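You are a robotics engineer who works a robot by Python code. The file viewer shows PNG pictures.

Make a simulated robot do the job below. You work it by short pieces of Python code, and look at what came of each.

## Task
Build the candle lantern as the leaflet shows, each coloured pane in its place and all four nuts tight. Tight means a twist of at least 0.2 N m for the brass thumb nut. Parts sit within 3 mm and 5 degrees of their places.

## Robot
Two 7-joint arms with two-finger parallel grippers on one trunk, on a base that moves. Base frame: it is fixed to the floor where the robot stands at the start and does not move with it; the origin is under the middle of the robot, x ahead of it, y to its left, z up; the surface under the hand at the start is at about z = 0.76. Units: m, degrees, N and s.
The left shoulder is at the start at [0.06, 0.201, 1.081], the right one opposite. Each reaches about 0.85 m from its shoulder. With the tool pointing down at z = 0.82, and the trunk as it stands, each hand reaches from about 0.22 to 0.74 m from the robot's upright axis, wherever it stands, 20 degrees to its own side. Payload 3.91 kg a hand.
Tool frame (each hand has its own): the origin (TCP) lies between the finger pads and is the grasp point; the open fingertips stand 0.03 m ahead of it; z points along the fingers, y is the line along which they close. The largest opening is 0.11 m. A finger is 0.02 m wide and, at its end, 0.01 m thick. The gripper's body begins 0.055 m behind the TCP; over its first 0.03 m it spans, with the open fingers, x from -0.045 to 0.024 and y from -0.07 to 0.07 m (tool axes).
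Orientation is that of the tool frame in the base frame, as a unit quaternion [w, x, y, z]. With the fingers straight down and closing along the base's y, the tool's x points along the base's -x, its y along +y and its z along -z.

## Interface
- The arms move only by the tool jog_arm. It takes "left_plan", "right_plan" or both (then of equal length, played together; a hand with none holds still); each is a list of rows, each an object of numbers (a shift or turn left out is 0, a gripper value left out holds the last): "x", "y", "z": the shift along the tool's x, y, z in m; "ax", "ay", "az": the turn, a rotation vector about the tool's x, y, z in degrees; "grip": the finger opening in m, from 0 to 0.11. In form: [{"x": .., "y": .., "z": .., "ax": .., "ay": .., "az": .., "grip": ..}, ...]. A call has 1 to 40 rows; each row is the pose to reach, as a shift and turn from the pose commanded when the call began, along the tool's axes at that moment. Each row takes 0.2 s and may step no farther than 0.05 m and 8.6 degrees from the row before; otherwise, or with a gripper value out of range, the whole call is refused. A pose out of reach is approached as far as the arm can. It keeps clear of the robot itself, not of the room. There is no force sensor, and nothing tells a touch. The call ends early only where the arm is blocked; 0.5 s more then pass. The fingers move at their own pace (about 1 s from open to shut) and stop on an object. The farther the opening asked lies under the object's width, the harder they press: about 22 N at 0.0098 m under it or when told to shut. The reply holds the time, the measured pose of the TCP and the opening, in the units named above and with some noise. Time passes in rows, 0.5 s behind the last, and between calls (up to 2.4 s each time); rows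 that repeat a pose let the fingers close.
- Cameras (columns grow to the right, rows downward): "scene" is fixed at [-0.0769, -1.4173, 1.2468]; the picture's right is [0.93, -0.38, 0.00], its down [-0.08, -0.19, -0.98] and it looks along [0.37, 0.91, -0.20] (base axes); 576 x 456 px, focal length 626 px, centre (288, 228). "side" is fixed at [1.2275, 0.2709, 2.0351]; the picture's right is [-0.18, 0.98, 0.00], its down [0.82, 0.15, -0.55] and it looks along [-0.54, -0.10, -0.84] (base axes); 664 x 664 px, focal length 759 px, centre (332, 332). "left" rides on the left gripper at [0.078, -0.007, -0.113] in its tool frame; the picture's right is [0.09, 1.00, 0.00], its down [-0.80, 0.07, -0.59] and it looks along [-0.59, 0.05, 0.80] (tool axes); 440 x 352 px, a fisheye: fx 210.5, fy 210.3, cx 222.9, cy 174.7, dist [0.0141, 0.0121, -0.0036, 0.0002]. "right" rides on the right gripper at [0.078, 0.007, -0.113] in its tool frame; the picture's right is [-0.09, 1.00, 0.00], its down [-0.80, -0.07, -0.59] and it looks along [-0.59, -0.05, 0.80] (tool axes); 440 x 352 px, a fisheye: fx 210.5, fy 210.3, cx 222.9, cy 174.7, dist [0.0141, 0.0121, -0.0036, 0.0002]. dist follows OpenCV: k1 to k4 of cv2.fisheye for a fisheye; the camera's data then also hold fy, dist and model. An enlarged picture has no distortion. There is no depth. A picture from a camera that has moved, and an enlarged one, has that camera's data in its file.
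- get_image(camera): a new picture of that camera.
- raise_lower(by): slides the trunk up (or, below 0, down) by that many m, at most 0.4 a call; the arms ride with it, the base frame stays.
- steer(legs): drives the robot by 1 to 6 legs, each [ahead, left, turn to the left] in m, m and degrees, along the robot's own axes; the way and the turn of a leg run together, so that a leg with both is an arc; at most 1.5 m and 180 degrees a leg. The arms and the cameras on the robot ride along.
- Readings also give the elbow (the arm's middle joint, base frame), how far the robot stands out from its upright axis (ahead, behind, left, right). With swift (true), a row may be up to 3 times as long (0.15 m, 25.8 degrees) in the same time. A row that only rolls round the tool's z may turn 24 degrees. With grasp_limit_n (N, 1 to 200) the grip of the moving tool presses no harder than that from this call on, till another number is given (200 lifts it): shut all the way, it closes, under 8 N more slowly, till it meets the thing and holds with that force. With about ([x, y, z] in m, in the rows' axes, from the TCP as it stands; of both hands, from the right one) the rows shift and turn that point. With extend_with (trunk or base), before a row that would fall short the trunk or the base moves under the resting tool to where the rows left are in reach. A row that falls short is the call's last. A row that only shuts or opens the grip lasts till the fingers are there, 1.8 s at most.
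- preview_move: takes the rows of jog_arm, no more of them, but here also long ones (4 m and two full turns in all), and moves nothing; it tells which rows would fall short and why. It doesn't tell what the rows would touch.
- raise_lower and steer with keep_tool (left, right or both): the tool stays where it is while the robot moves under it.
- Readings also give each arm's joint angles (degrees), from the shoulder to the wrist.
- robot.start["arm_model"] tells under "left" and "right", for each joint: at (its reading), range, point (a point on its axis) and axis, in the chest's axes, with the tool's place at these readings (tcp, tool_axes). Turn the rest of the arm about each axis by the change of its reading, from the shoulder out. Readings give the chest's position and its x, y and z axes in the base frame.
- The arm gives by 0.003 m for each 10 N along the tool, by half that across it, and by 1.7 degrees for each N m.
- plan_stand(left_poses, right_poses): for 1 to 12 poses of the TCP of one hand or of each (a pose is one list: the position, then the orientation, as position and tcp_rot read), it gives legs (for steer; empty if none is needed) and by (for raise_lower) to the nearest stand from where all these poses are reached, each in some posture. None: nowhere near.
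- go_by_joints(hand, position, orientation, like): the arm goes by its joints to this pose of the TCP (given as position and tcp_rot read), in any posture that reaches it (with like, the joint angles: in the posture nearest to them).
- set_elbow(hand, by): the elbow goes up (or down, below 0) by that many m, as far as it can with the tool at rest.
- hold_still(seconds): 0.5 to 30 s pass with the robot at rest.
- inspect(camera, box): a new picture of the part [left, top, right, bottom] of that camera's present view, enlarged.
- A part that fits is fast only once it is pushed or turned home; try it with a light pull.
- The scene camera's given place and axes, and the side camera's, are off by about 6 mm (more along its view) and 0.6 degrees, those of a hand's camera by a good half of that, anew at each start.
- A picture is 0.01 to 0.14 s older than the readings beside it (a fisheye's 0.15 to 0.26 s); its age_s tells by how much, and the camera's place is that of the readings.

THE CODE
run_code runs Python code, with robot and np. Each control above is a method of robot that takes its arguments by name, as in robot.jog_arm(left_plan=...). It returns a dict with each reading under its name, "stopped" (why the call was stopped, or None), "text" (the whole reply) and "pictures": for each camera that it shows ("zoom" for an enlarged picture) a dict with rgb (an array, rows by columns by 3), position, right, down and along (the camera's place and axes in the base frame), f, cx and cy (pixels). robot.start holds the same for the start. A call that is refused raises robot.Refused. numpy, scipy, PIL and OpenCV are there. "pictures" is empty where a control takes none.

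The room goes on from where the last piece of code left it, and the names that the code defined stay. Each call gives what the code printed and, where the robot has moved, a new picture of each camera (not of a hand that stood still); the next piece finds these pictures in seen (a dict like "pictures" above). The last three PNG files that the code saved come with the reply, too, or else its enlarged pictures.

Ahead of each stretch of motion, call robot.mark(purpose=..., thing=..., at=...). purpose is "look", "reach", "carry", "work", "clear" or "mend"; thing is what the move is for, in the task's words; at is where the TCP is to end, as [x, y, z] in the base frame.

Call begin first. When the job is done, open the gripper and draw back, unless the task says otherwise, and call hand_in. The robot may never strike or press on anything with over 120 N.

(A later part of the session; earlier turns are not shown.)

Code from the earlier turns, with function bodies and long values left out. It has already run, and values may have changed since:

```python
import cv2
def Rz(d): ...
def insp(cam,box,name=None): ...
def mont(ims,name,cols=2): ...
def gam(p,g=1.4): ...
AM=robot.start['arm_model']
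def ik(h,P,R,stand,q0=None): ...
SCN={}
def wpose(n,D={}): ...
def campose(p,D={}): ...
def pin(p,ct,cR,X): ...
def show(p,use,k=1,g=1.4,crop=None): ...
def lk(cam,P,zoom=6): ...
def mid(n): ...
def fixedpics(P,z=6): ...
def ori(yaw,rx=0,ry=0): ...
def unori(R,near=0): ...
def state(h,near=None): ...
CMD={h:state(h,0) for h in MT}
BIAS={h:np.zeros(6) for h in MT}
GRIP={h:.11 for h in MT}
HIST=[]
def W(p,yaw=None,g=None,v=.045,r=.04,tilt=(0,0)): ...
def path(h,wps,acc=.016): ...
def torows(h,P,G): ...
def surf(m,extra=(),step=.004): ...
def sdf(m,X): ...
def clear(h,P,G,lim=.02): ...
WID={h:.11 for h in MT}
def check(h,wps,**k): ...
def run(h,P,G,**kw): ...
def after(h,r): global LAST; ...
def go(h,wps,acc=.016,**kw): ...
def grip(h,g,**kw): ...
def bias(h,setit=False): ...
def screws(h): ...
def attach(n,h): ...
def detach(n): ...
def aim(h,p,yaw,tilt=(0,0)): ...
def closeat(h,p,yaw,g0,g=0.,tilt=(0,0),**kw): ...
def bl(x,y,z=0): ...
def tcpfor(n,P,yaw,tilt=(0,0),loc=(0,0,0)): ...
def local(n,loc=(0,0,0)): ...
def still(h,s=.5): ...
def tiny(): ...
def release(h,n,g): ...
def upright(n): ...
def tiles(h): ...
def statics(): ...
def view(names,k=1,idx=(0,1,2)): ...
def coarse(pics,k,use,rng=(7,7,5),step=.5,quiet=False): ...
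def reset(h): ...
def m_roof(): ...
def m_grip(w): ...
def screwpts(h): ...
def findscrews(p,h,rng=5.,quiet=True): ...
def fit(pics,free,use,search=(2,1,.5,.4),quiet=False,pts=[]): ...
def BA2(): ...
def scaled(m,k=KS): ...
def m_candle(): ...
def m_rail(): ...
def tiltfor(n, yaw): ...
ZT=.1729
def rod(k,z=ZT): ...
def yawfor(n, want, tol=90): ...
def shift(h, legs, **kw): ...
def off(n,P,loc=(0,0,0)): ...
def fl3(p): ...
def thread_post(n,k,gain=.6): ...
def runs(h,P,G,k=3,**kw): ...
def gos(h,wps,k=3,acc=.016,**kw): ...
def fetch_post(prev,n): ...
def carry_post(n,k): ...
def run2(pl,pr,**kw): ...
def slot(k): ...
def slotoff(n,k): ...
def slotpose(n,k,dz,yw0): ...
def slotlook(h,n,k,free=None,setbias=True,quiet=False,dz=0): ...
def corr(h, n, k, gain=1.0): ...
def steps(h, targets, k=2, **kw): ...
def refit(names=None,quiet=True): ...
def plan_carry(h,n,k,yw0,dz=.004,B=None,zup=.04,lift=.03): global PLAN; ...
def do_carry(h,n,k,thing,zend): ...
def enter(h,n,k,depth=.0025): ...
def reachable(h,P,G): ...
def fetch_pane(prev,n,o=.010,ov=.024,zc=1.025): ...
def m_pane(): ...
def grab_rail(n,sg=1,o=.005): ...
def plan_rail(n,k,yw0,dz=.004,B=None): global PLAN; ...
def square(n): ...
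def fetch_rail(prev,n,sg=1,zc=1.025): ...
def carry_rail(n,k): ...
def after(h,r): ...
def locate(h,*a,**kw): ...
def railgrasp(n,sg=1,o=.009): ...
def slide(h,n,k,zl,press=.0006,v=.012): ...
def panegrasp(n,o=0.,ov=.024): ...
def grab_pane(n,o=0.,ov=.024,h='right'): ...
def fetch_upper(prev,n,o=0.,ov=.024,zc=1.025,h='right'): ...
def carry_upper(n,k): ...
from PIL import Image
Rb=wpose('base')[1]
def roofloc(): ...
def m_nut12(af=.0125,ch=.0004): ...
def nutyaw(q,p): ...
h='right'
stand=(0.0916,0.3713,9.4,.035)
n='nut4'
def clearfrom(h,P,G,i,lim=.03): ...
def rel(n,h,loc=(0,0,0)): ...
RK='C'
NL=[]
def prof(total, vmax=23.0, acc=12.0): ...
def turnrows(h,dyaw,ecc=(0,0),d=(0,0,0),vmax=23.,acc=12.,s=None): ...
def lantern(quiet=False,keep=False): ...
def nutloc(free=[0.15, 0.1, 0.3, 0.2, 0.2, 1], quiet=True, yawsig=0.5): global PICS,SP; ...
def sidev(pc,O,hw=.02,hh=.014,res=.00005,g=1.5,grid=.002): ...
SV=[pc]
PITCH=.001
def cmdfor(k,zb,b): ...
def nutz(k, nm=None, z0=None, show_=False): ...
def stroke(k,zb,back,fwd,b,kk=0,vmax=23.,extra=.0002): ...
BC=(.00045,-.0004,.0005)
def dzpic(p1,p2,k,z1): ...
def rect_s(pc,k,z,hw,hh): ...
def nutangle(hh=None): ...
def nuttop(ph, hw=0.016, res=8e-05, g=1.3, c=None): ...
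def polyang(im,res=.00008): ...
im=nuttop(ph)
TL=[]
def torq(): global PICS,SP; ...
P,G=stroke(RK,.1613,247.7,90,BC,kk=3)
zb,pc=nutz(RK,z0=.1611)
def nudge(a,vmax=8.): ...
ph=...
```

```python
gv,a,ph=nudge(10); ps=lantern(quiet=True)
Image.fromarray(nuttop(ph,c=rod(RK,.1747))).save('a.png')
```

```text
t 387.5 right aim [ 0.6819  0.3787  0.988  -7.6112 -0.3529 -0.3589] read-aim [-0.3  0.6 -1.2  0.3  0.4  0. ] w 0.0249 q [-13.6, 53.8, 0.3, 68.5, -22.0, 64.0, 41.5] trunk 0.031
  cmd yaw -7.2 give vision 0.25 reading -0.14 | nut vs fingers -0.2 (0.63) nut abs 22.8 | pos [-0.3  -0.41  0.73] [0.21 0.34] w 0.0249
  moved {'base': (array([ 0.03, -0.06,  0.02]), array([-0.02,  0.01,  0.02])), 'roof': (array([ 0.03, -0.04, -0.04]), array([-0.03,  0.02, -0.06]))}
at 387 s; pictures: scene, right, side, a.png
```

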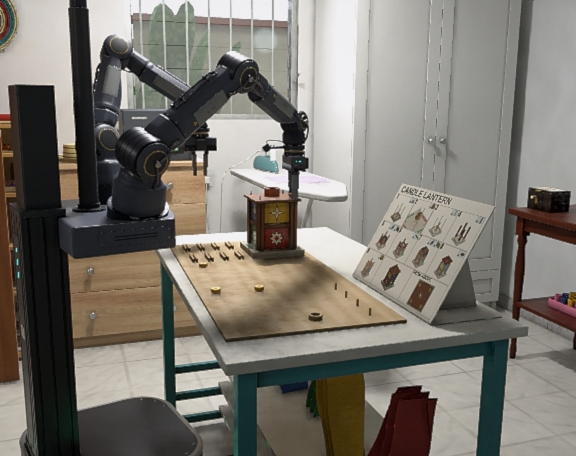

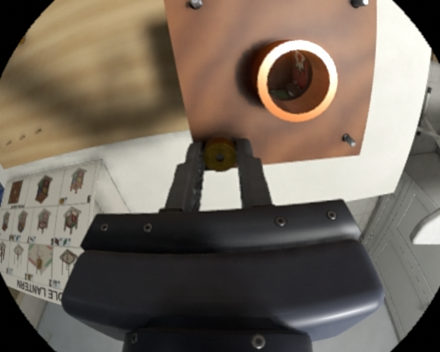

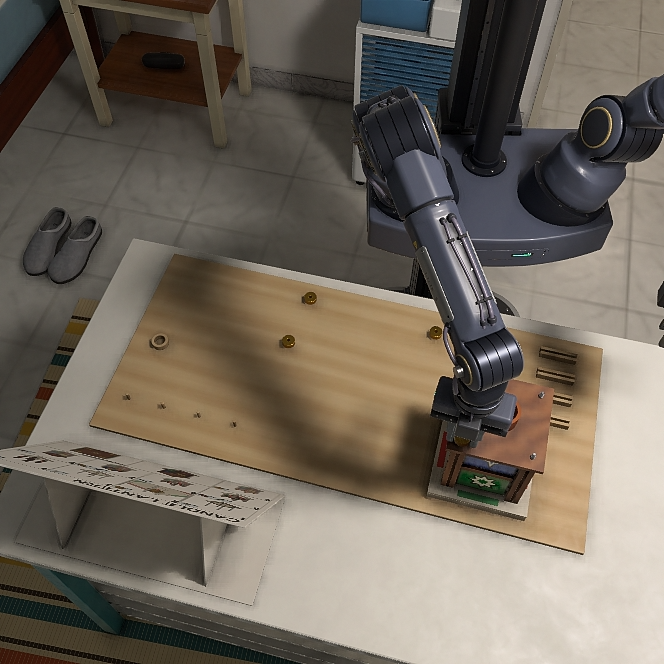

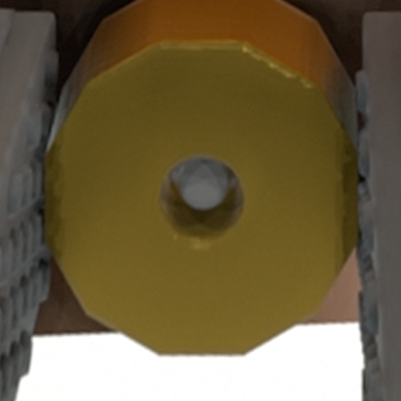

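```python
for i in range(5):
    gv,a,ph=nudge(15)
    if gv>.45 or abs(a+.2)>1.5: break
ps=lantern(quiet=True)
Image.fromarray(nuttop(ph,c=rod(RK,.1747))).save('a.png')
```

```text
t 388.5 right aim [  0.6819   0.3787   0.988  -22.6112  -0.3529  -0.3589] read-aim [-1.3  0.4 -0.9  0.5  0.4  0.2] w 0.0249 q [-15.4, 54.0, -3.0, 68.3, -19.1, 63.6, 54.6] trunk 0.031
  cmd yaw -22.2 give vision 0.37 reading 0.05 | nut vs fingers 0.0 (0.76) nut abs 8.2 | pos [-0.51 -0.36  0.71] [0.27 0.33] w 0.0249
t 389.6 right aim [  0.6819   0.3787   0.988  -37.6112  -0.3529  -0.3589] read-aim [-1.2  0.4 -1.1  0.5  0.3  0.3] w 0.0243 q [-17.3, 54.2, -6.3, 68.2, -16.1, 63.2, 67.8] trunk 0.031
  cmd yaw -37.2 give vision 0.35 reading 0.11 | nut vs fingers 12.1 (0.71) nut abs 5.3 | pos [-0.09 -0.18  0.66] [0.31 0.22] w 0.0243
  moved {'base': (array([ 0.02, -0.07,  0.02]), array([-0.01,  0.02,  0.01])), 'roof': (array([ 0.07, -0.03, -0.06]), array([-0.03,  0.03, -0.07]))}
at 390 s; pictures: scene, right, side, a.png
```

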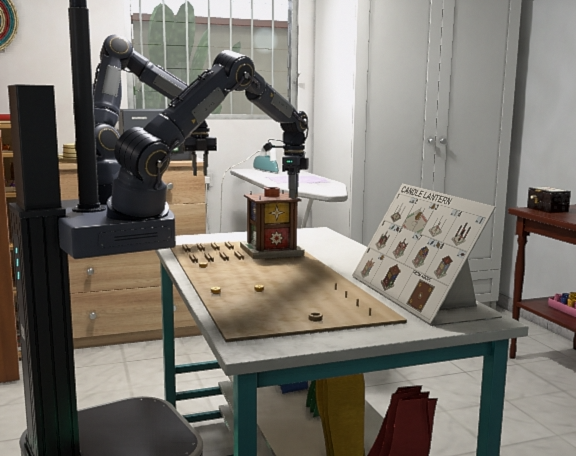

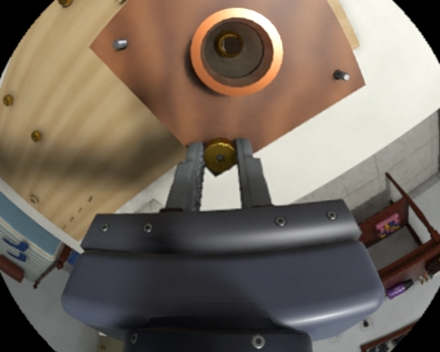

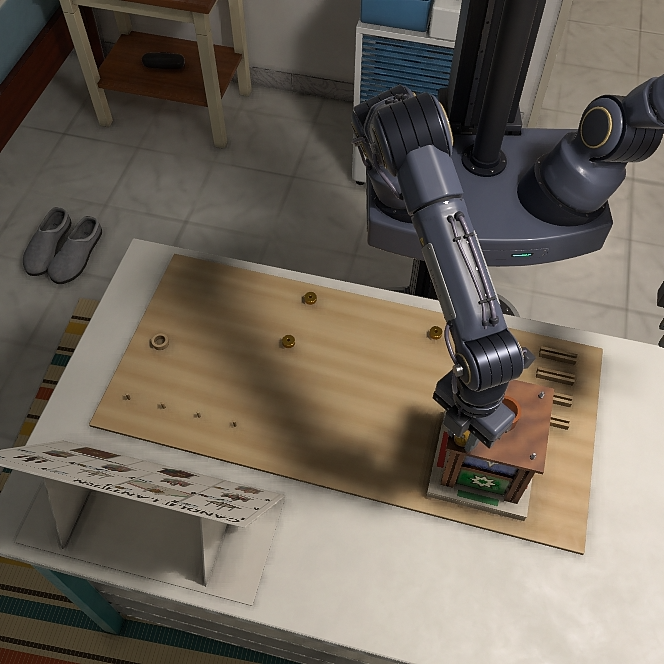

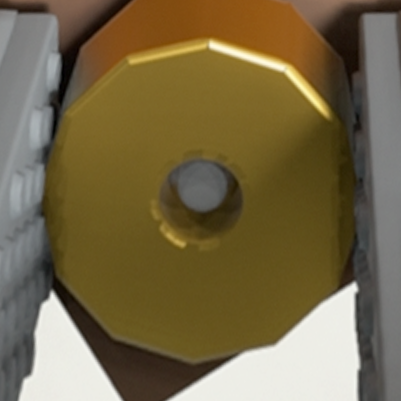

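```python
import linecache
hits=[]
for k,v in linecache.cache.items():
    try:
        src=''.join(v[2])
    except Exception: continue
    if 'grasp_limit' in src and 'site-packages' not in k: hits.append((k,[l.strip()[:200] for l in v[2] if 'grasp_limit' in l]))
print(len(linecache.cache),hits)
print(LAST['text'])
print([(x['t'],x['q'][6],round(x['cmd'][3],1)) for x in HIST[-6:]])
```

```text
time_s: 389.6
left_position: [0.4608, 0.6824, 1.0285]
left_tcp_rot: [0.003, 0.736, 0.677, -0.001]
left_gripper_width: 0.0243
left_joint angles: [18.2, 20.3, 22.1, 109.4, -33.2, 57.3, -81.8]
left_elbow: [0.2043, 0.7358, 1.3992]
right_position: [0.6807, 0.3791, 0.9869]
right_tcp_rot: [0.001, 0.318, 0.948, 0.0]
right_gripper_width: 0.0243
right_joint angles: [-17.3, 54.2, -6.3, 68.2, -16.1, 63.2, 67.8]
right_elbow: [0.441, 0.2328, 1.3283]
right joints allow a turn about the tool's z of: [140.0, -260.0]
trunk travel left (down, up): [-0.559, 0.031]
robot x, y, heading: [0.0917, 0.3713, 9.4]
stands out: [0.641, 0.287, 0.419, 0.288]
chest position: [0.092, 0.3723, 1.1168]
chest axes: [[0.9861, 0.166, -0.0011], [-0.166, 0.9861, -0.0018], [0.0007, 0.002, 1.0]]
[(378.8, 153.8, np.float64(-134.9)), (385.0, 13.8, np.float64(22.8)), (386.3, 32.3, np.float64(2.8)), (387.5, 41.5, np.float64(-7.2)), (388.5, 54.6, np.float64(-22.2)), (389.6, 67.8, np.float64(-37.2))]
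at 390 s; pictures: none, as the robot has not moved
```

```python
def handyaw():
    global PICS,SP
    par=SCN[n]['parent']
    SCN[h]['t']=CMD[h][:3]+np.array([0,-.0003,.0006])
    near=rod(RK,ZT); t,R=wpose(h); cpt=t+R@[0,0,-.015]
    sp=[lk('side',cpt,6),lk('scene',cpt,6)]; SP=findscrews(sp[0],h,5)+findscrews(sp[1],h,5)
    PICS=[lk(h,near,5)]+sp+tiles(h)+[insp(h,b) for b in([20,100,166,246],[280,100,426,246])]
    fit(PICS,{h:[1,1,2,.3,.3,1.]},[q for q in statics() if q!=n and q[0] not in 'GRBY'],search=(2,1.5,1,.5,.4),quiet=True,pts=SP)
    st=state(h); ph=lk(h,rod(RK,ZT+.002),6); a,c=polyang(nuttop(ph,c=rod(RK,.1747)))
    gv=st[3]-CMD[h][3]; rd=HIST[-1]['rd'][3]-CMD[h][3]
    print('  cmd yaw %.1f give vision %.2f reading %.2f | nut vs fingers %.1f (%.2f) nut abs %.1f | pos'%(CMD[h][3],gv,rd,a,c,(st[3]+a)%30),np.round((st-CMD[h])[:3]*1000,2),np.round(st[4:],2),'w',WID[h])
    TL.append((n,CMD[h][3],gv,rd,a)); return gv,a,ph
SCN[n].update(t=rod(RK,.1609),R=Rz(5.3),parent=None)
handyaw()
run(h,[CMD[h].copy()]*2,[.034]*2); gv,a,ph=handyaw()
Pt=turnrows(h,-(30-a),vmax=8.,acc=6.); runs(h,Pt,[.034]*len(Pt),k=2); gv,a,ph=handyaw()
Image.fromarray(nuttop(ph,hw=.02,c=rod(RK,.1747))).save('a.png')
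```

```text
cmd yaw -37.2 give vision 0.35 reading 0.11 | nut vs fingers 12.1 (0.71) nut abs 5.3 | pos [-0.11 -0.18  0.68] [0.31 0.22] w 0.0243
t 390.6 right aim [  0.6819   0.3787   0.988  -37.6112  -0.3529  -0.3589] read-aim [-1.1  0.9 -1.8  0.1  0.4  0.4] w 0.0345 q [-17.4, 54.2, -6.5, 68.3, -16.0, 63.2, 68.3] trunk 0.031
  cmd yaw -37.2 give vision -0.15 reading -0.36 | nut vs fingers 12.5 (0.77) nut abs 5.1 | pos [-0.87  0.44  0.37] [0.27 0.29] w 0.0345
t 391.9 right aim [  0.6819   0.3787   0.988  -55.1212  -0.3529  -0.3589] read-aim [-0.1 -0.5 -2.3  0.1  0.4  0.2] w 0.0345 q [-19.4, 54.6, -10.5, 68.0, -12.3, 62.8, 83.7] trunk 0.031
  cmd yaw -54.7 give vision -0.12 reading -0.32 | nut vs fingers -0.1 (0.74) nut abs 5.1 | pos [ 0.34 -0.15  0.55] [0.2  0.11] w 0.0345
at 392 s; pictures: scene, right, side, a.png
```

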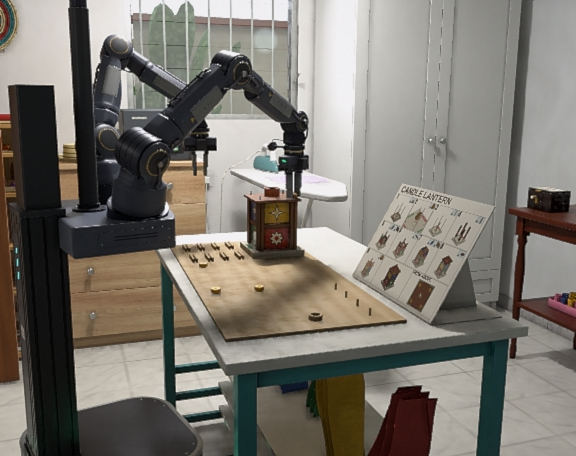

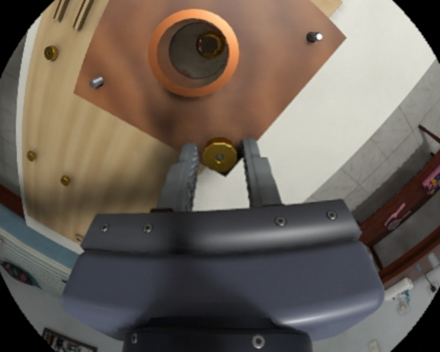

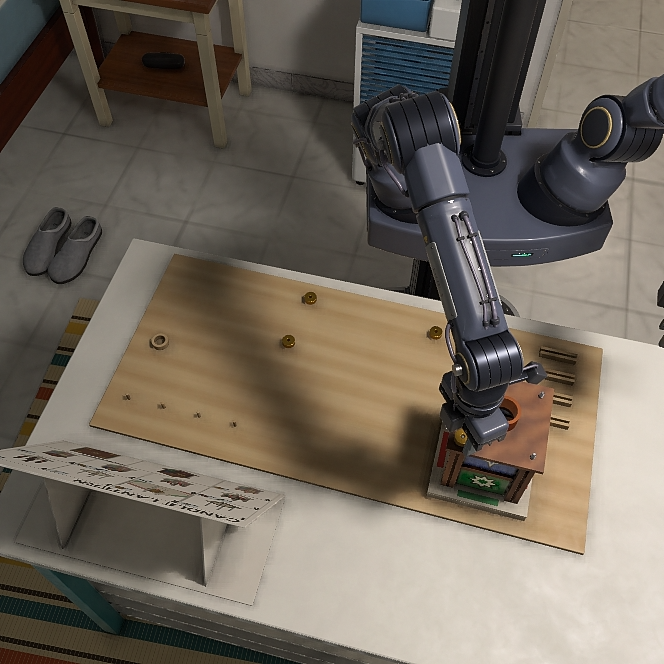

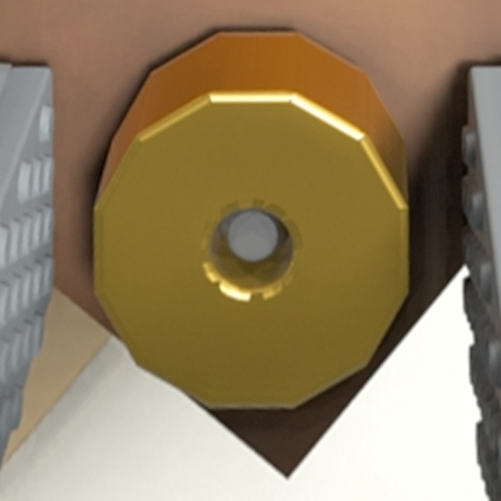

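```python
s=CMD[h].copy()
run(h,[s],[0.]); print('w',WID[h])
Pt=turnrows(h,-7,vmax=4.,acc=4.); runs(h,Pt,[0.]*len(Pt),k=2); gv,a,ph=handyaw()
Image.fromarray(nuttop(ph,hw=.02,c=rod(RK,.1747))).save('a.png')
```

```text
t 392.9 right aim [  0.6819   0.3787   0.988  -55.1212  -0.3529  -0.3589] read-aim [ 0.5 -0.1 -2.9  0.1  0.3  0.5] w 0.0243 q [-19.4, 54.6, -10.4, 68.1, -12.3, 62.9, 83.7] trunk 0.031
w 0.0243
t 394.0 right aim [  0.6819   0.3787   0.988  -62.1212  -0.3529  -0.3589] read-aim [ 0.6 -0.1 -2.9  0.8  0.6  0.5] w 0.0243 q [-20.1, 54.7, -11.8, 68.1, -10.9, 62.7, 89.1] trunk 0.031
  cmd yaw -61.7 give vision 0.50 reading 0.37 | nut vs fingers 0.3 (0.76) nut abs 29.1 | pos [-0.07  0.6   0.05] [0.37 0.3 ] w 0.0243
at 394 s; pictures: scene, right, side, a.png
```

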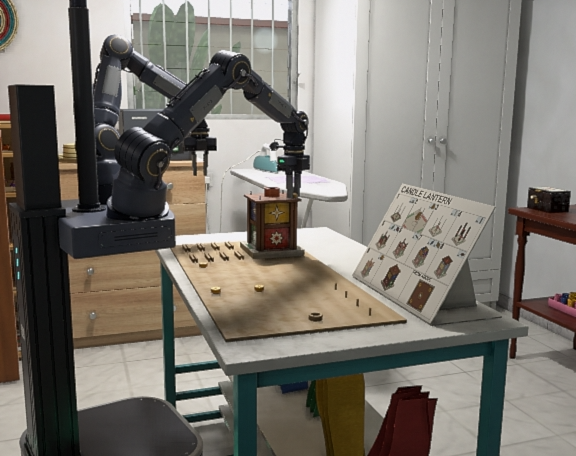

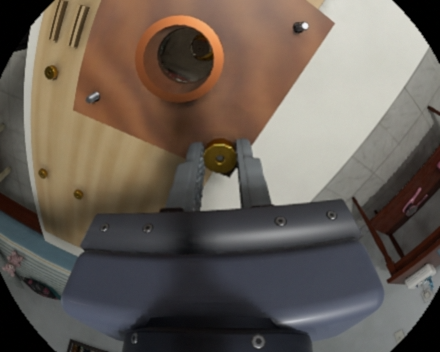

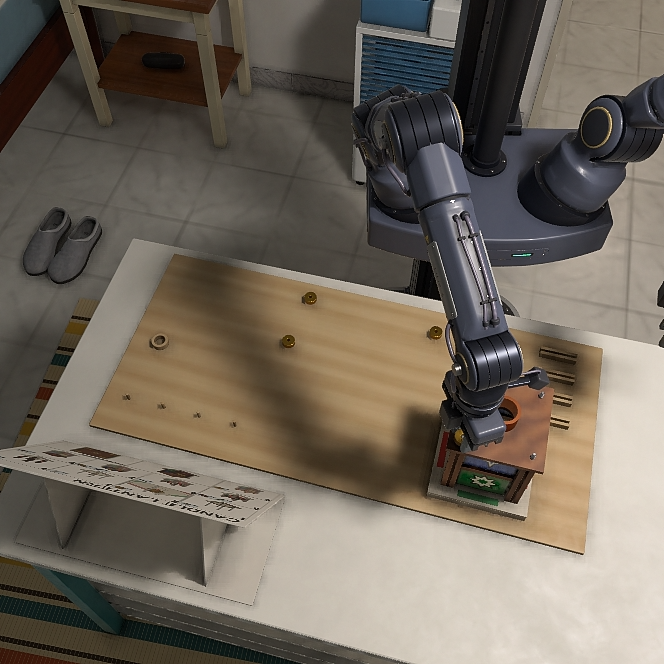

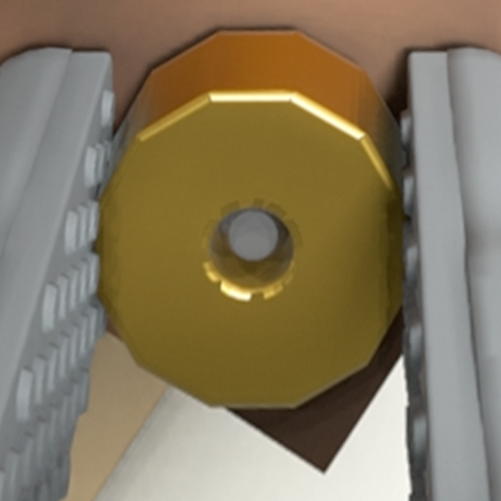

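```python
SCN[n].update(t=rod(RK,.1609),R=Rz(29.1),parent=None); DONE={'nut4':'C'}
ql=[18.2,20.3,22.1,109.4,-33.2,57.3,-81.8]
for y in(-90,-60,0,60):
    q,e=ik('left',wpose('nut3')[0]+[0,0,.0335],ori(y),stand,ql); print('nut3',y,np.round(q,1),round(e,2))
for k in 'ABD':
  for y in(-90,-180):
    q,e=ik('left',rod(k,ZT)+[0,0,.03],ori(y),stand,[18,40,0,80,0,57,-81.8]); print(k,y,np.round(q,1),round(e,2))
print(AM['left']['range'])
print([ (np.round(x['cmd'],3).tolist(),np.round((x['true']-x['cmd'])*[1e3,1e3,1e3,1,1,1],2).tolist(),x['q']) for x in HIST if x['h']=='left' and 'true' in x][-8:])
```

```text
nut3 -90 [-28.3  74.9  22.1 109.4 -76.1  38.5  14.4] 0.0
nut3 -60 [-28.3  74.9  22.1 109.4 -76.1  38.5  44.4] 0.0
nut3 0 [-28.3  74.9  22.1 109.4 -76.1  38.5 104.4] 0.0
nut3 60 [-28.3  74.9  22.1 109.4 -76.1  38.5 164.4] 0.0
A -90 [-33.6  53.5   0.   79.4 -19.3  59.9 -54.1] 0.0
A -180 [ -33.7   53.5    0.    79.4  -19.3   59.9 -144.1] 0.0
B -90 [-21.8  46.4   0.   85.5 -22.1  57.8 -64.2] 0.0
B -180 [ -21.8   46.4    0.    85.5  -22.1   57.8 -154.2] 0.0
D -90 [-20.2  63.9   0.   51.4 -19.7  72.9 -72. ] 0.0
D -180 [ -20.2   63.9    0.    51.4  -19.7   72.9 -162. ] 0.0
[[-129.0, 129.0], [-84.0, 118.0], [-147.0, 147.0], [2.0, 152.0], [-164.0, 164.0], [-115.0, 115.0], [-172.0, 172.0]]
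[([0.38, 0.574, 0.844, -94.67, -0.15, 0.07], [-0.03, -2.69, 1.11, 0.41, 0.24, -0.19], [-4.9, 47.1, -0.1, 130.6, -79.0, 20.2, -20.9]), ([0.38, 0.576, 0.844, -95.076, -0.241, 0.189], [-0.17, 0.44, 0.69, -0.02, 0.18, -0.17], [-4.6, 46.9, -0.5, 131.0, -79.7, 19.7, -21.1]), ([0.578, 0.454, 1.023, -95.089, -0.06, 0.076], [-2.56, 1.45, -1.15, -0.06, 0.06, -0.11], [-12.3, 48.5, 23.8, 83.3, -38.1, 67.4, -54.3]), ([0.579, 0.453, 1.021, -95.023, -0.06, 0.076], [-2.01, 0.41, 0.39, -0.1, 0.09, -0.04], [-12.6, 49.1, 23.7, 82.8, -38.2, 67.4, -54.2]), ([0.579, 0.454, 1.017, -94.979, -0.06, 0.076], [-1.38, 1.17, 0.92, -0.13, 0.06, -0.1], [-12.4, 49.4, 23.5, 83.0, -38.4, 66.8, -54.2]), ([0.579, 0.454, 0.865, -94.97, -0.507, 0.061], [-1.47, 0.1, 2.47, -0.11, 0.02, -0.18], [-10.8, 64.3, 15.9, 85.3, -46.2, 48.6, -49.5]), ([0.579, 0.454, 0.865, -94.97, -0.507, 0.061], [90.37, -601.58, 54.91, 191.15, 0.34, -0.31], [-10.8, 64.4, 15.8, 85.3, -46.3, 48.5, -49.4]), ([0.462, 0.68, 1.03, -94.605, -0.085, 0.042], [207.57, -824.33, -226.67, 190.93, 0.35, 0.2], [18.3, 20.3, 22.1, 109.4, -33.2, 57.3, -82.0])]
at 394 s; pictures: none, as the robot has not moved
```

```python
BIAS['right']=np.array([.0003,.0002,.0005,-.1,-.2,.1]); BIAS['left']=np.array([-.0003,0,.0007,-.1,.1,-.1])
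g0=GRIP['right']; GRIP['right']=.04
s0=CMD['right']+BIAS['right']; pr=wpose('nut2')[0]+[0,0,.0335]; yr=16.25
Pr,Gr=path('right',[W(s0[:3]+[0,0,.035],s0[3],v=.02,r=.012),W([.60,.25,1.015],-35,g=.042,v=.045,r=.08),W(pr+[0,0,.05],yr,v=.045,r=.035),W(pr,yr,v=.012,r=0)])
pl=wpose('nut3')[0]+[0,0,.0335]; yl=-56.91
Pl,Gl=path('left',[W([.41,.47,.98],-75,g=.042,v=.03,r=.08),W(pl+[0,0,.05],yl,v=.03,r=.035),W(pl,yl,v=.012,r=0)])
print(len(Pr),len(Pl)); print(clearfrom('right',Pr,Gr,1)); print(clear('left',Pl,Gl,.03))
N=max(len(Pr),len(Pl))
padf=lambda P,G,N,s:([s.copy()]*(N-len(P))+list(P),[G[0]]*(N-len(P))+list(G))
Pl,Gl=padf(Pl,Gl,N,CMD['left']); Pr,Gr=padf(Pr,Gr,N,CMD['right'])
print(robot.preview_move(left_plan=torows('left',Pl,Gl),right_plan=torows('right',Pr,Gr))['text'][:600])
GRIP['right']=g0
print(np.round(np.c_[np.array(Pr)[:,:4],np.array(Pl)[:,:4]],3)); tiny()
```

```text
18 20
hand-base:24.0@0 hand-nut4:19.0@0 hand-nut2:8.9@14 hand-mat:3.6@15
hand-nut3:8.9@18 hand-mat:3.5@19
every row is in reach
[[  0.681   0.379   0.986 -61.71    0.46    0.672   1.028 -93.929]
 [  0.681   0.379   0.986 -61.71    0.455   0.651   1.023 -91.908]
 [  0.681   0.379   0.994 -61.71    0.448   0.623   1.016 -89.309]
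 [  0.681   0.379   1.013 -61.638   0.441   0.596   1.009 -86.71 ]
 [  0.67    0.361   1.02  -58.093   0.434   0.568   1.003 -84.112]
 [  0.649   0.329   1.019 -51.3     0.428   0.54    0.996 -81.512]
 [  0.626   0.291   1.015 -43.447   0.421   0.513   0.988 -78.87 ]
 [  0.602   0.255   1.006 -35.54    0.414   0.487   0.977 -76.18 ]
 [  0.578   0.221   0.989 -27.684   0.408   0.461   0.964 -73.462]
 [  0.555   0.19    0.968 -20.075   0.402   0.437   0.949 -70.739]
 [  0.533   0.16    0.944 -12.579   0.396   0.415   0.931 -68.031]
 [  0.51    0.13    0.92   -5.083   0.39    0.393   0.912 -65.344]
 [  0.487   0.1     0.897   2.413   0.384   0.372   0.893 -62.657]
 [  0.466   0.071   0.874   9.518   0.379   0.35    0.874 -59.971]
 [  0.453   0.054   0.857  13.875   0.375   0.334   0.856 -57.976]
 [  0.448   0.048   0.845  15.4     0.373   0.328   0.844 -57.278]
 [  0.446   0.045   0.833  16.136   0.372   0.326   0.833 -56.914]
 [  0.445   0.044   0.822  16.35    0.372   0.325   0.821 -56.81 ]
 [  0.445   0.044   0.81   16.35    0.372   0.325   0.809 -56.81 ]
 [  0.445   0.044   0.802  16.35    0.372   0.325   0.802 -56.81 ]]
at 394 s; pictures: scene, side, a.png
```

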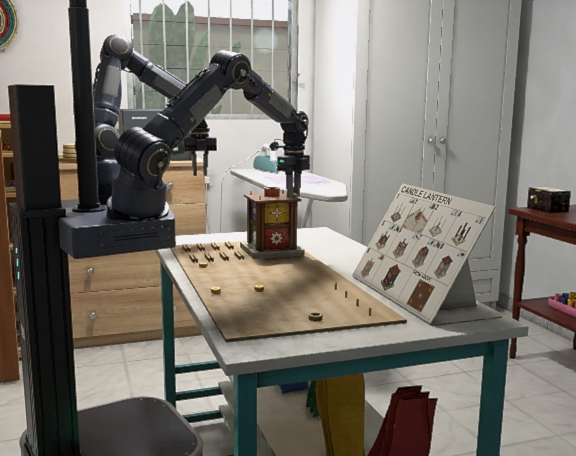

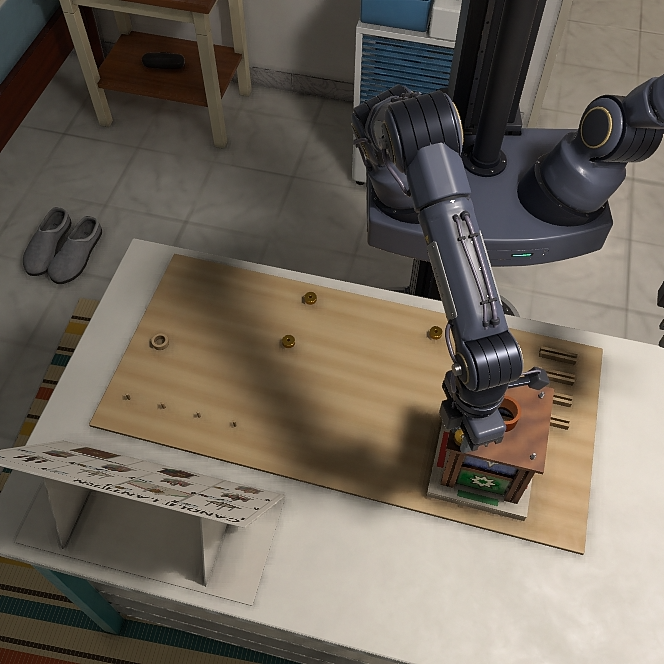

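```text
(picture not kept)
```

```python
robot.mark(purpose='clear',thing='brass thumb nut',at=fl3(CMD['right'][:3]+[0,0,.035]))
grip('right',.04)
robot.mark(purpose='reach',thing='brass thumb nut',at=fl3(pl))
run2((Pl+[Pl[-1]]*2,Gl+[Gl[-1]]*2),(Pr+[Pr[-1]]*2,Gr+[Gr[-1]]*2))
locate('right',{'nut2':[.3,.3,.1,0,0,3]},near=wpose('nut2')[0]+[0,0,.01]); print(rel('nut2','right',(0,0,.009))); a1=show(PICS[0],['nut2'],1.2,1.5)
locate('left',{'nut3':[.3,.3,.1,0,0,3]},near=wpose('nut3')[0]+[0,0,.01]); print(rel('nut3','left',(0,0,.009)))
mont([a1]+[show(PICS[i],['nut3','left'],1.2 if i==0 else 1,1.5) for i in range(3)],'a.png',4)
```

```text
t 395.1 right aim [  0.6812   0.3791   0.9866 -61.81     0.05     0.    ] read-aim [-0.  -0.2 -1.3 -0.2  0.  -0.1] w 0.0403 q [-20.1, 54.7, -11.9, 68.0, -10.8, 62.8, 89.6] trunk 0.031
t 400.3 right aim [ 0.4458  0.044   0.8029 16.25    0.      0.    ] read-aim [ 1.1 -1.1 -1.6 -0.   0.1  0. ] w 0.0421 q [27.1, 42.3, -17.1, 121.9, -42.9, 5.8, -3.1] trunk 0.031
t 400.3 left aim [  0.3718   0.3247   0.8028 -56.91     0.       0.    ] read-aim [-1.3 -0.8 -1.3  0.   0.  -0. ] w 0.0425 q [-45.6, 71.4, 3.5, 109.6, -51.4, 21.7, 32.4] trunk 0.031
 fit right [-0.21 -0.16 -0.02 -0.08  0.12  0.06] sd [0.05 0.05 0.06 0.04 0.04 0.04]
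 fit nut2 [-0.17  0.17 -0.04  0.    0.    0.04] sd [0.07 0.06 0.07 0.   0.   1.33]
   right/nut2:81,0.09 side/nut2:48,0.14 scene/nut2:39,0.29 right/nut1:80,0.22
   screws px si(0.1,-0.6) si(0.3,-0.9) si(0.0,-0.3) si(-0.0,-0.2) sc(0.4,0.3) sc(0.4,0.4) sc(0.7,0.1) sc(0.8,0.2)
  true [ 0.4459  0.0423  0.8025 16.2484 -0.0366  0.2213] true-cmd [ 0.4  -1.57  0.08 -0.1  -0.24  0.32]
(array([-0.38,  1.93, 24.13]), array([-179.91,    0.21, -150.04]))
 coarse left [-1.5 -1.5  2. ] score 6.6 next 4.3
 fit left [ 1.   -0.9  -1.28  0.11 -0.13 -0.17] sd [0.09 0.12 0.1  0.06 0.05 0.1 ]
 fit nut3 [ 0.63 -0.17  0.11  0.    0.   -0.57] sd [0.08 0.1  0.07 0.   0.   1.32]
   left/nut3:102,0.10 side/nut3:35,0.11 scene/nut3:44,0.30 left/base:34,0.12
   screws px sc(-0.5,-0.2) sc(0.0,0.2) sc(0.3,-0.7)
  true [  0.371    0.3235   0.804  -57.0611   0.1116  -0.0718] true-cmd [-1.09 -1.19  1.91 -0.25  0.21 -0.17]
(array([ 0.06,  1.69, 25.6 ]), array([179.89,  -0.08, 120.42]))
at 400 s; pictures: scene, right, left, side
```

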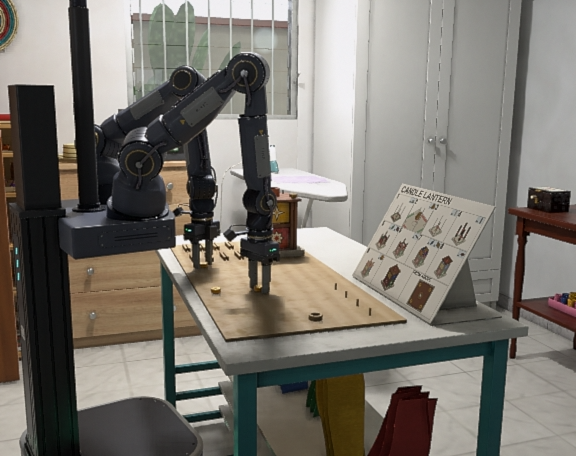

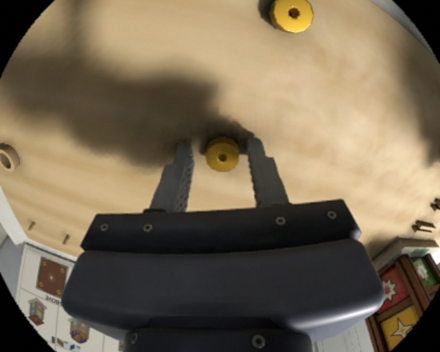

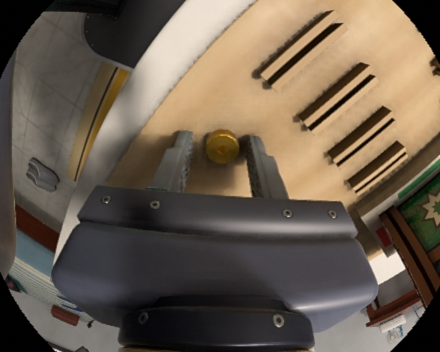

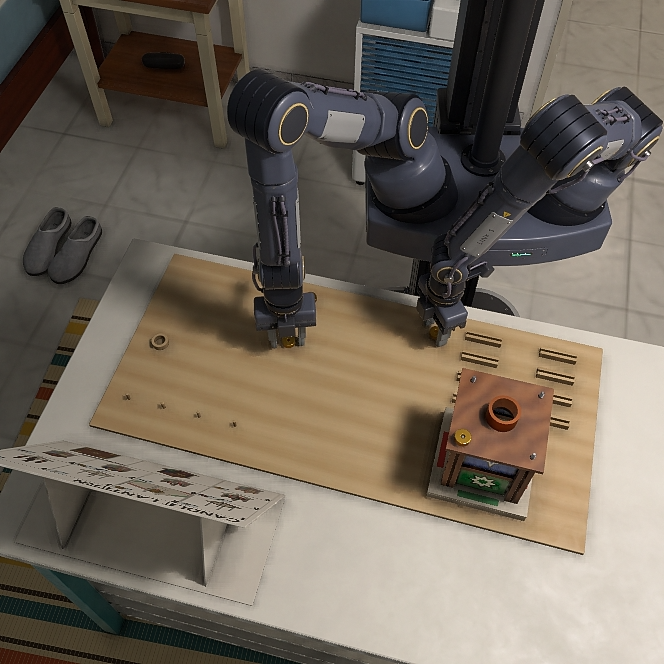

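```python
def corr(hh,nm,gain=.7,zt=24.6):
    r=rel(nm,hh,(0,0,.009))[0]; d=wpose(hh)[1]@np.array([r[0],r[1],r[2]-zt])*1e-3*gain; return CMD[hh]+np.r_[d,0,0,0]
sr,sl=corr('right','nut2'),corr('left','nut3')
run2(([sl,sl,sl],[.034,.034,0.]),([sr,sr,sr],[.034,.034,0.]))
locate('right',{'nut2':[.6,.6,.1,0,0,3]},near=wpose('nut2')[0]+[0,0,.01],quiet=True); print(rel('nut2','right',(0,0,.009))); a1=show(PICS[0],['nut2'],1.2,1.5); attach('nut2','right')
locate('left',{'nut3':[.6,.6,.1,0,0,3]},near=wpose('nut3')[0]+[0,0,.01],quiet=True); print(rel('nut3','left',(0,0,.009))); attach('nut3','left')
mont([a1]+[show(PICS[i],['nut3','left'],1.2 if i==0 else 1,1.5) for i in range(3)],'b.png',4)
h='left'; n='nut3'; RK='B'; yw=-11.
BIAS[h]=np.array([-.0012,.0005,.0005,-.2,.1,-.1])
s0=CMD[h]+BIAS[h]
tgt=tcpfor(n,rod(RK,ZT+.004),yw); print(tgt)
wps=[W(s0[:3]+[0,0,.05],s0[3],v=.03,r=.03),W([.45,.41,1.0],-35,v=.045,r=.06),W(tgt+[0,0,.03],yw,v=.04,r=.02),W(tgt,yw,v=.01,r=0)]
P,G=path(h,wps); print(len(P)); print(np.round(P[:,:4],4)); print(clear(h,P,G,.03)); print(reachable(h,P,G))
```

```text
t 401.4 right aim [ 0.4458  0.0436  0.8028 16.2484 -0.0366  0.2213] read-aim [-0.7  1.8  0.1 -0.   0.  -0.2] w 0.0242 q [26.4, 42.4, -17.4, 122.1, -42.7, 5.7, -2.8] trunk 0.031
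t 401.4 left aim [  0.372    0.3242   0.8034 -57.0611   0.1116  -0.0718] read-aim [ 1.3  1.6 -2.8  0.2 -0.1  0.1] w 0.0239 q [-45.2, 71.7, 3.5, 109.4, -51.5, 21.7, 32.0] trunk 0.031
  true [ 0.4455  0.0447  0.8027 16.3002 -0.0722  0.2909] true-cmd [ 0.09 -0.52 -0.06 -0.05 -0.27  0.39]
(array([-0.38,  0.12, 24.34]), array([-179.86,    0.27, -150.05]))
 coarse left [ 0.  1. -1.] score 5.4 next 3.8
  true [  0.3725   0.3252   0.8019 -56.7567   0.009    0.111 ] true-cmd [-0.54 -0.22  0.49  0.05  0.11  0.01]
(array([-0.37, -0.14, 23.42]), array([179.99,   0.11, 120.73]))
[0.5802 0.4972 1.0017]
15
[[  0.3731   0.3254   0.8086 -56.81  ]
 [  0.3733   0.3257   0.8303 -56.7315]
 [  0.3785   0.3312   0.8582 -55.2815]
 [  0.3937   0.3476   0.8905 -51.0082]
 [  0.4115   0.3667   0.9242 -45.9903]
 [  0.4294   0.386    0.9579 -40.9577]
 [  0.4524   0.4071   0.9866 -35.3485]
 [  0.4792   0.4277   1.0042 -29.7592]
 [  0.5095   0.4485   1.0137 -24.0562]
 [  0.5404   0.4692   1.0212 -18.3573]
 [  0.5651   0.4857   1.0272 -13.8129]
 [  0.5777   0.4942   1.0253 -11.4755]
 [  0.5812   0.4965   1.017  -10.8396]
 [  0.5814   0.4967   1.0076 -10.8   ]
 [  0.5814   0.4967   1.0012 -10.8   ]]
hand-mat:5.1@0 nut3-mat:2.6@0 nut3-base:6.7@14 hand-base:11.7@14 nut3-roof:15.9@14 hand-roof:18.3@14 nut3-post3:23.9@14 nut3-B1:24.9@14 hand-post3:26.4@14 hand-B1:27.3@14 nut3-Y2:26.0@14 hand-Y2:29.7@14
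True
at 401 s; pictures: scene, right, left, side
```

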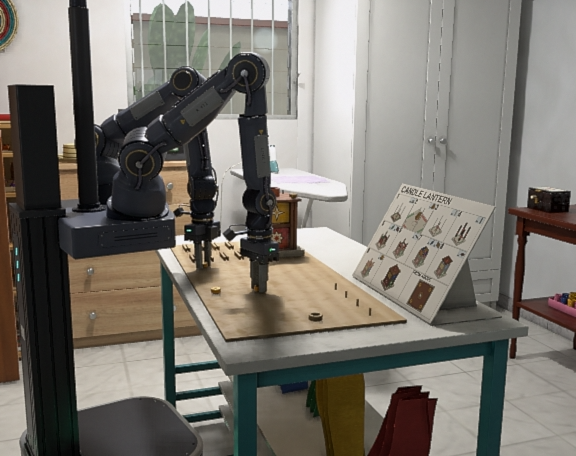

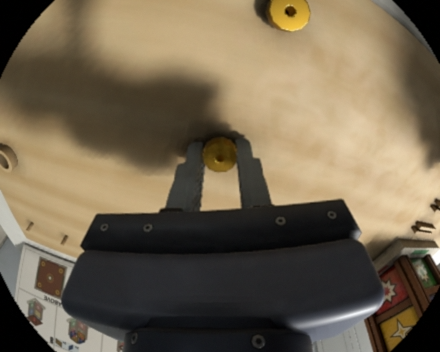

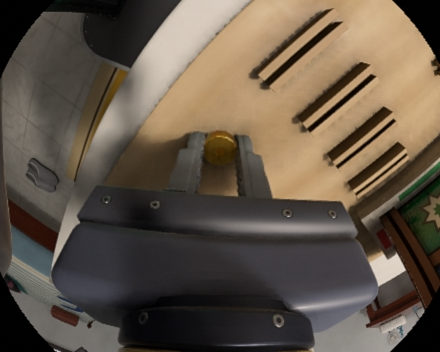

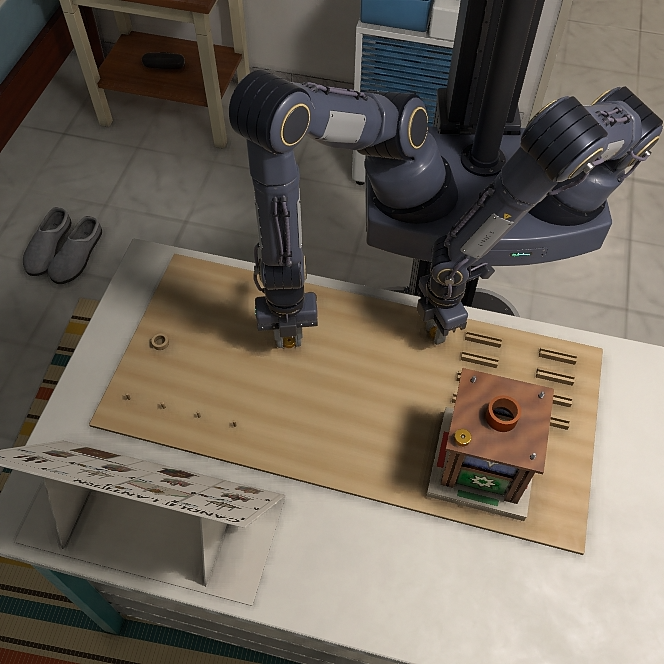

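```python
robot.mark(purpose='carry',thing='brass thumb nut',at=fl3(tgt-[0,0,.012]))
runs(h,P,G,k=3)
locate(h,{n:[.4,.3,.5,.3,.3,1]},near=rod(RK,ZT+.008)); print(rel(n,h,(0,0,.009)), local(n))
view([n,h,'roof','base'])
```

```text
t 405.5 left aim [  0.5802   0.4972   1.0017 -11.       0.       0.    ] read-aim [ 0.9 -0.5 -1.6  0.1 -0.1 -0.2] w 0.0239 q [-16.9, 46.4, 7.7, 85.4, -28.1, 59.6, 18.9] trunk 0.031
 coarse left [-1.   0.5 -1. ] score 39.6 next 33.9
 fit left [ 0.09 -0.09 -0.48  0.05 -0.04 -0.  ] sd [0.04 0.03 0.08 0.02 0.02 0.03]
 fit nut3 [ 0.21  0.08 -0.41  0.03  0.05 -0.02] sd [0.09 0.08 0.11 0.28 0.26 0.86]
   left/base:200,0.11 left/post3:118,0.16 left/nut3:76,0.13 left/B1:51,0.72 left/rail1:113,0.18 left/roof:131,0.11 side/nut3:32,0.11 left/post1:185,0.12 left/G1:42,0.71
   screws px si(0.3,0.0) si(0.3,0.0) si(-0.2,-0.2) si(-0.2,-0.1)
  true [  0.5805   0.4969   1.0002 -10.9105  -0.0058  -0.0938] true-cmd [-0.93  0.24 -0.96 -0.11  0.09 -0.19]
(array([-0.16, -0.05, 23.01]), array([-179.99,    0.06,  120.71])) (array([-54.86,  54.87, 175.85]), array([-0.06, -0.11, 52.99]))
at 405 s; pictures: scene, left, side, a.png
```

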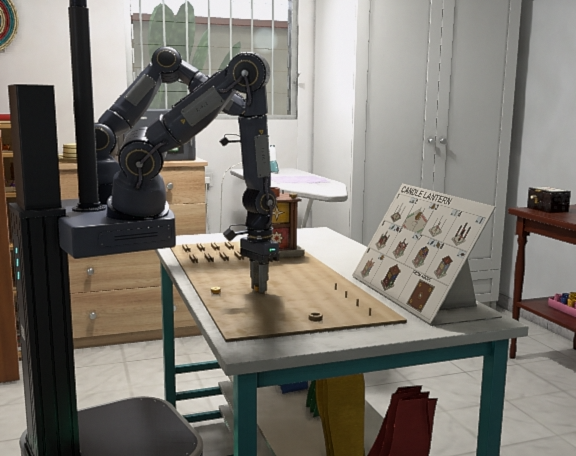

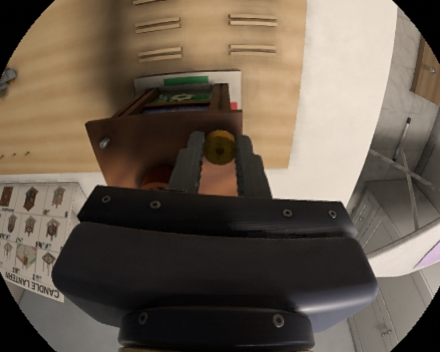

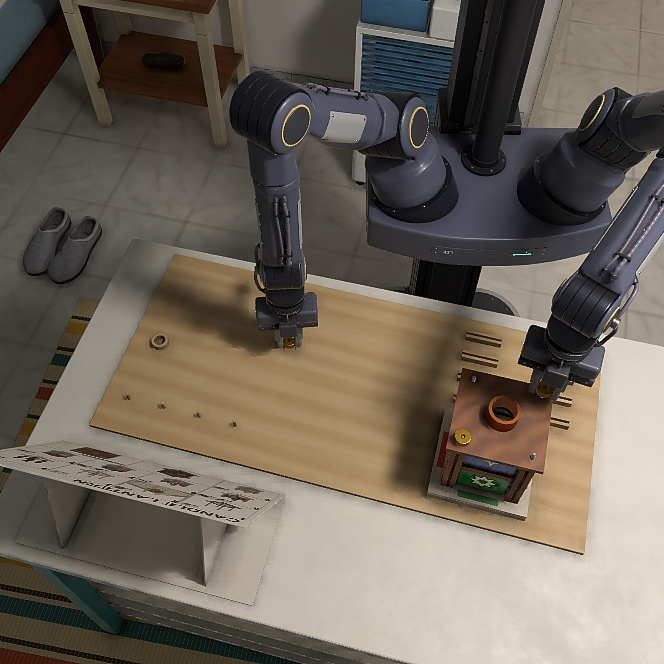

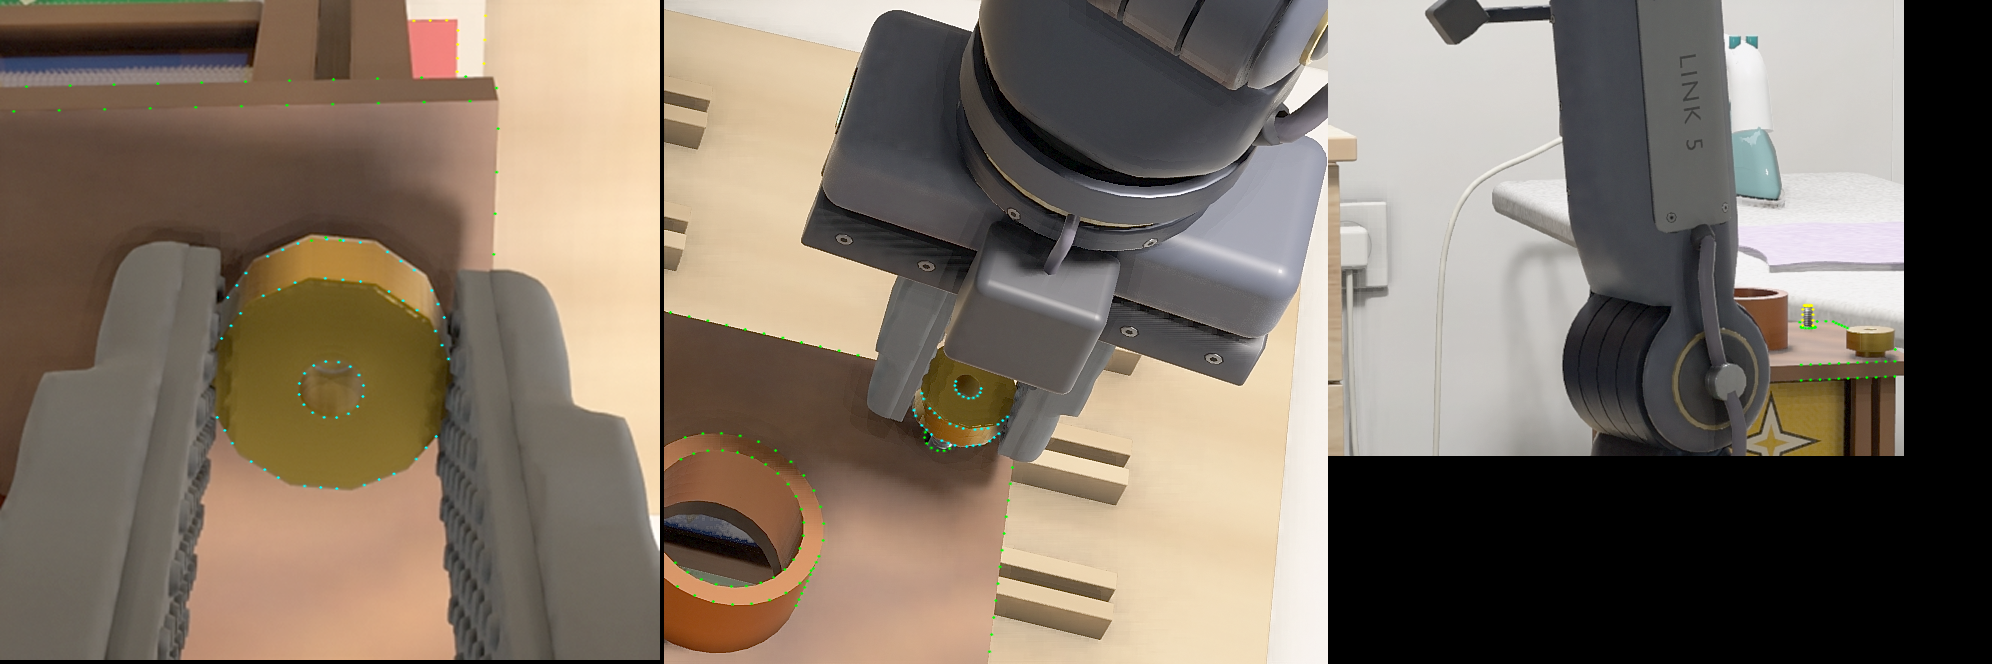

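```python
def nutloc(free=[.15,.1,.3,.2,.2,1],quiet=True,yawsig=.5,onrod=True):
    global PICS,SP
    near=rod(RK,ZT+.004); t,R=wpose(h); cpt=t+R@[0,0,-.015]
    sp=[lk('side',cpt,6),lk('scene',cpt,6)]; SP=findscrews(sp[0],h,5)+findscrews(sp[1],h,5)
    PICS=[lk(h,near,5)]+sp+tiles(h)
    fit(PICS,{h:[1,1,2,.3,.3,yawsig],n:free},[q for q in statics() if q[0] not in 'GRBY'],search=(2.5,1.5,1,.5,.4),quiet=quiet,pts=SP); bias(h,True)
    l=local(n); r_=Rb.T@(rod(RK,0)-bl(0,0))*1000; e=l[0]-r_; print('  nut off rod',np.round(e[:2],2),'bottom z',l[0][2],'ang',l[1],'| in hand',rel(n,h,(0,0,.009))[0])
    NL.append((n,CMD[h].copy(),state(h),e.copy(),l[1])); return e
steps(h,[(CMD[h]+np.r_[-.0001,.0001,-.003,0,0,0],1),(CMD[h]+np.r_[-.0001,.0001,-.007,0,0,0],2)],k=1); e=nutloc()
if e[2]<171.3 and np.hypot(*e[:2])<.8:
    dz=(e[2]-164.9+1.6)*1e-3
    steps(h,[(CMD[h]+np.r_[0,0,-dz,0,0,0],3)],k=1); z_=BIAS[h][2]; e=nutloc(); print('press mm',round((BIAS[h][2]-z_)*1000,2))
view([n,h,'roof','base'])
```

```text
t 406.5 left aim [  0.5804   0.497    0.9932 -10.9105  -0.0058  -0.0938] read-aim [ 1.5  0.   0.6 -0.1 -0.1 -0.1] w 0.0239 q [-16.8, 47.0, 7.4, 85.7, -28.4, 58.7, 19.0] trunk 0.031
  true [  0.5802   0.4968   0.9936 -10.9792   0.083   -0.0694] true-cmd [-1.1  -0.01 -0.58 -0.18  0.18 -0.17]
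  nut off rod [-0.18 -0.26] bottom z 169.15 ang [ 0.04 -0.17 52.85] | in hand [-0.12 -0.08 23.09]
t 407.4 left aim [  0.5802   0.4968   0.9878 -10.9792   0.083   -0.0694] read-aim [ 1.7  0.4  1.4 -0.  -0.2 -0.1] w 0.0234 q [-16.7, 47.3, 7.2, 86.0, -28.5, 57.9, 19.1] trunk 0.031
  true [  0.5803   0.497    0.9889 -10.9449  -0.0344  -0.0515] true-cmd [-1.06  0.27  0.6  -0.14  0.07 -0.15]
  nut off rod [-0.14  0.01] bottom z 164.6 ang [-0.   -0.   52.76] | in hand [-0.15 -0.01 22.98]
press mm 1.17
at 407 s; pictures: scene, left, side, a.png
```

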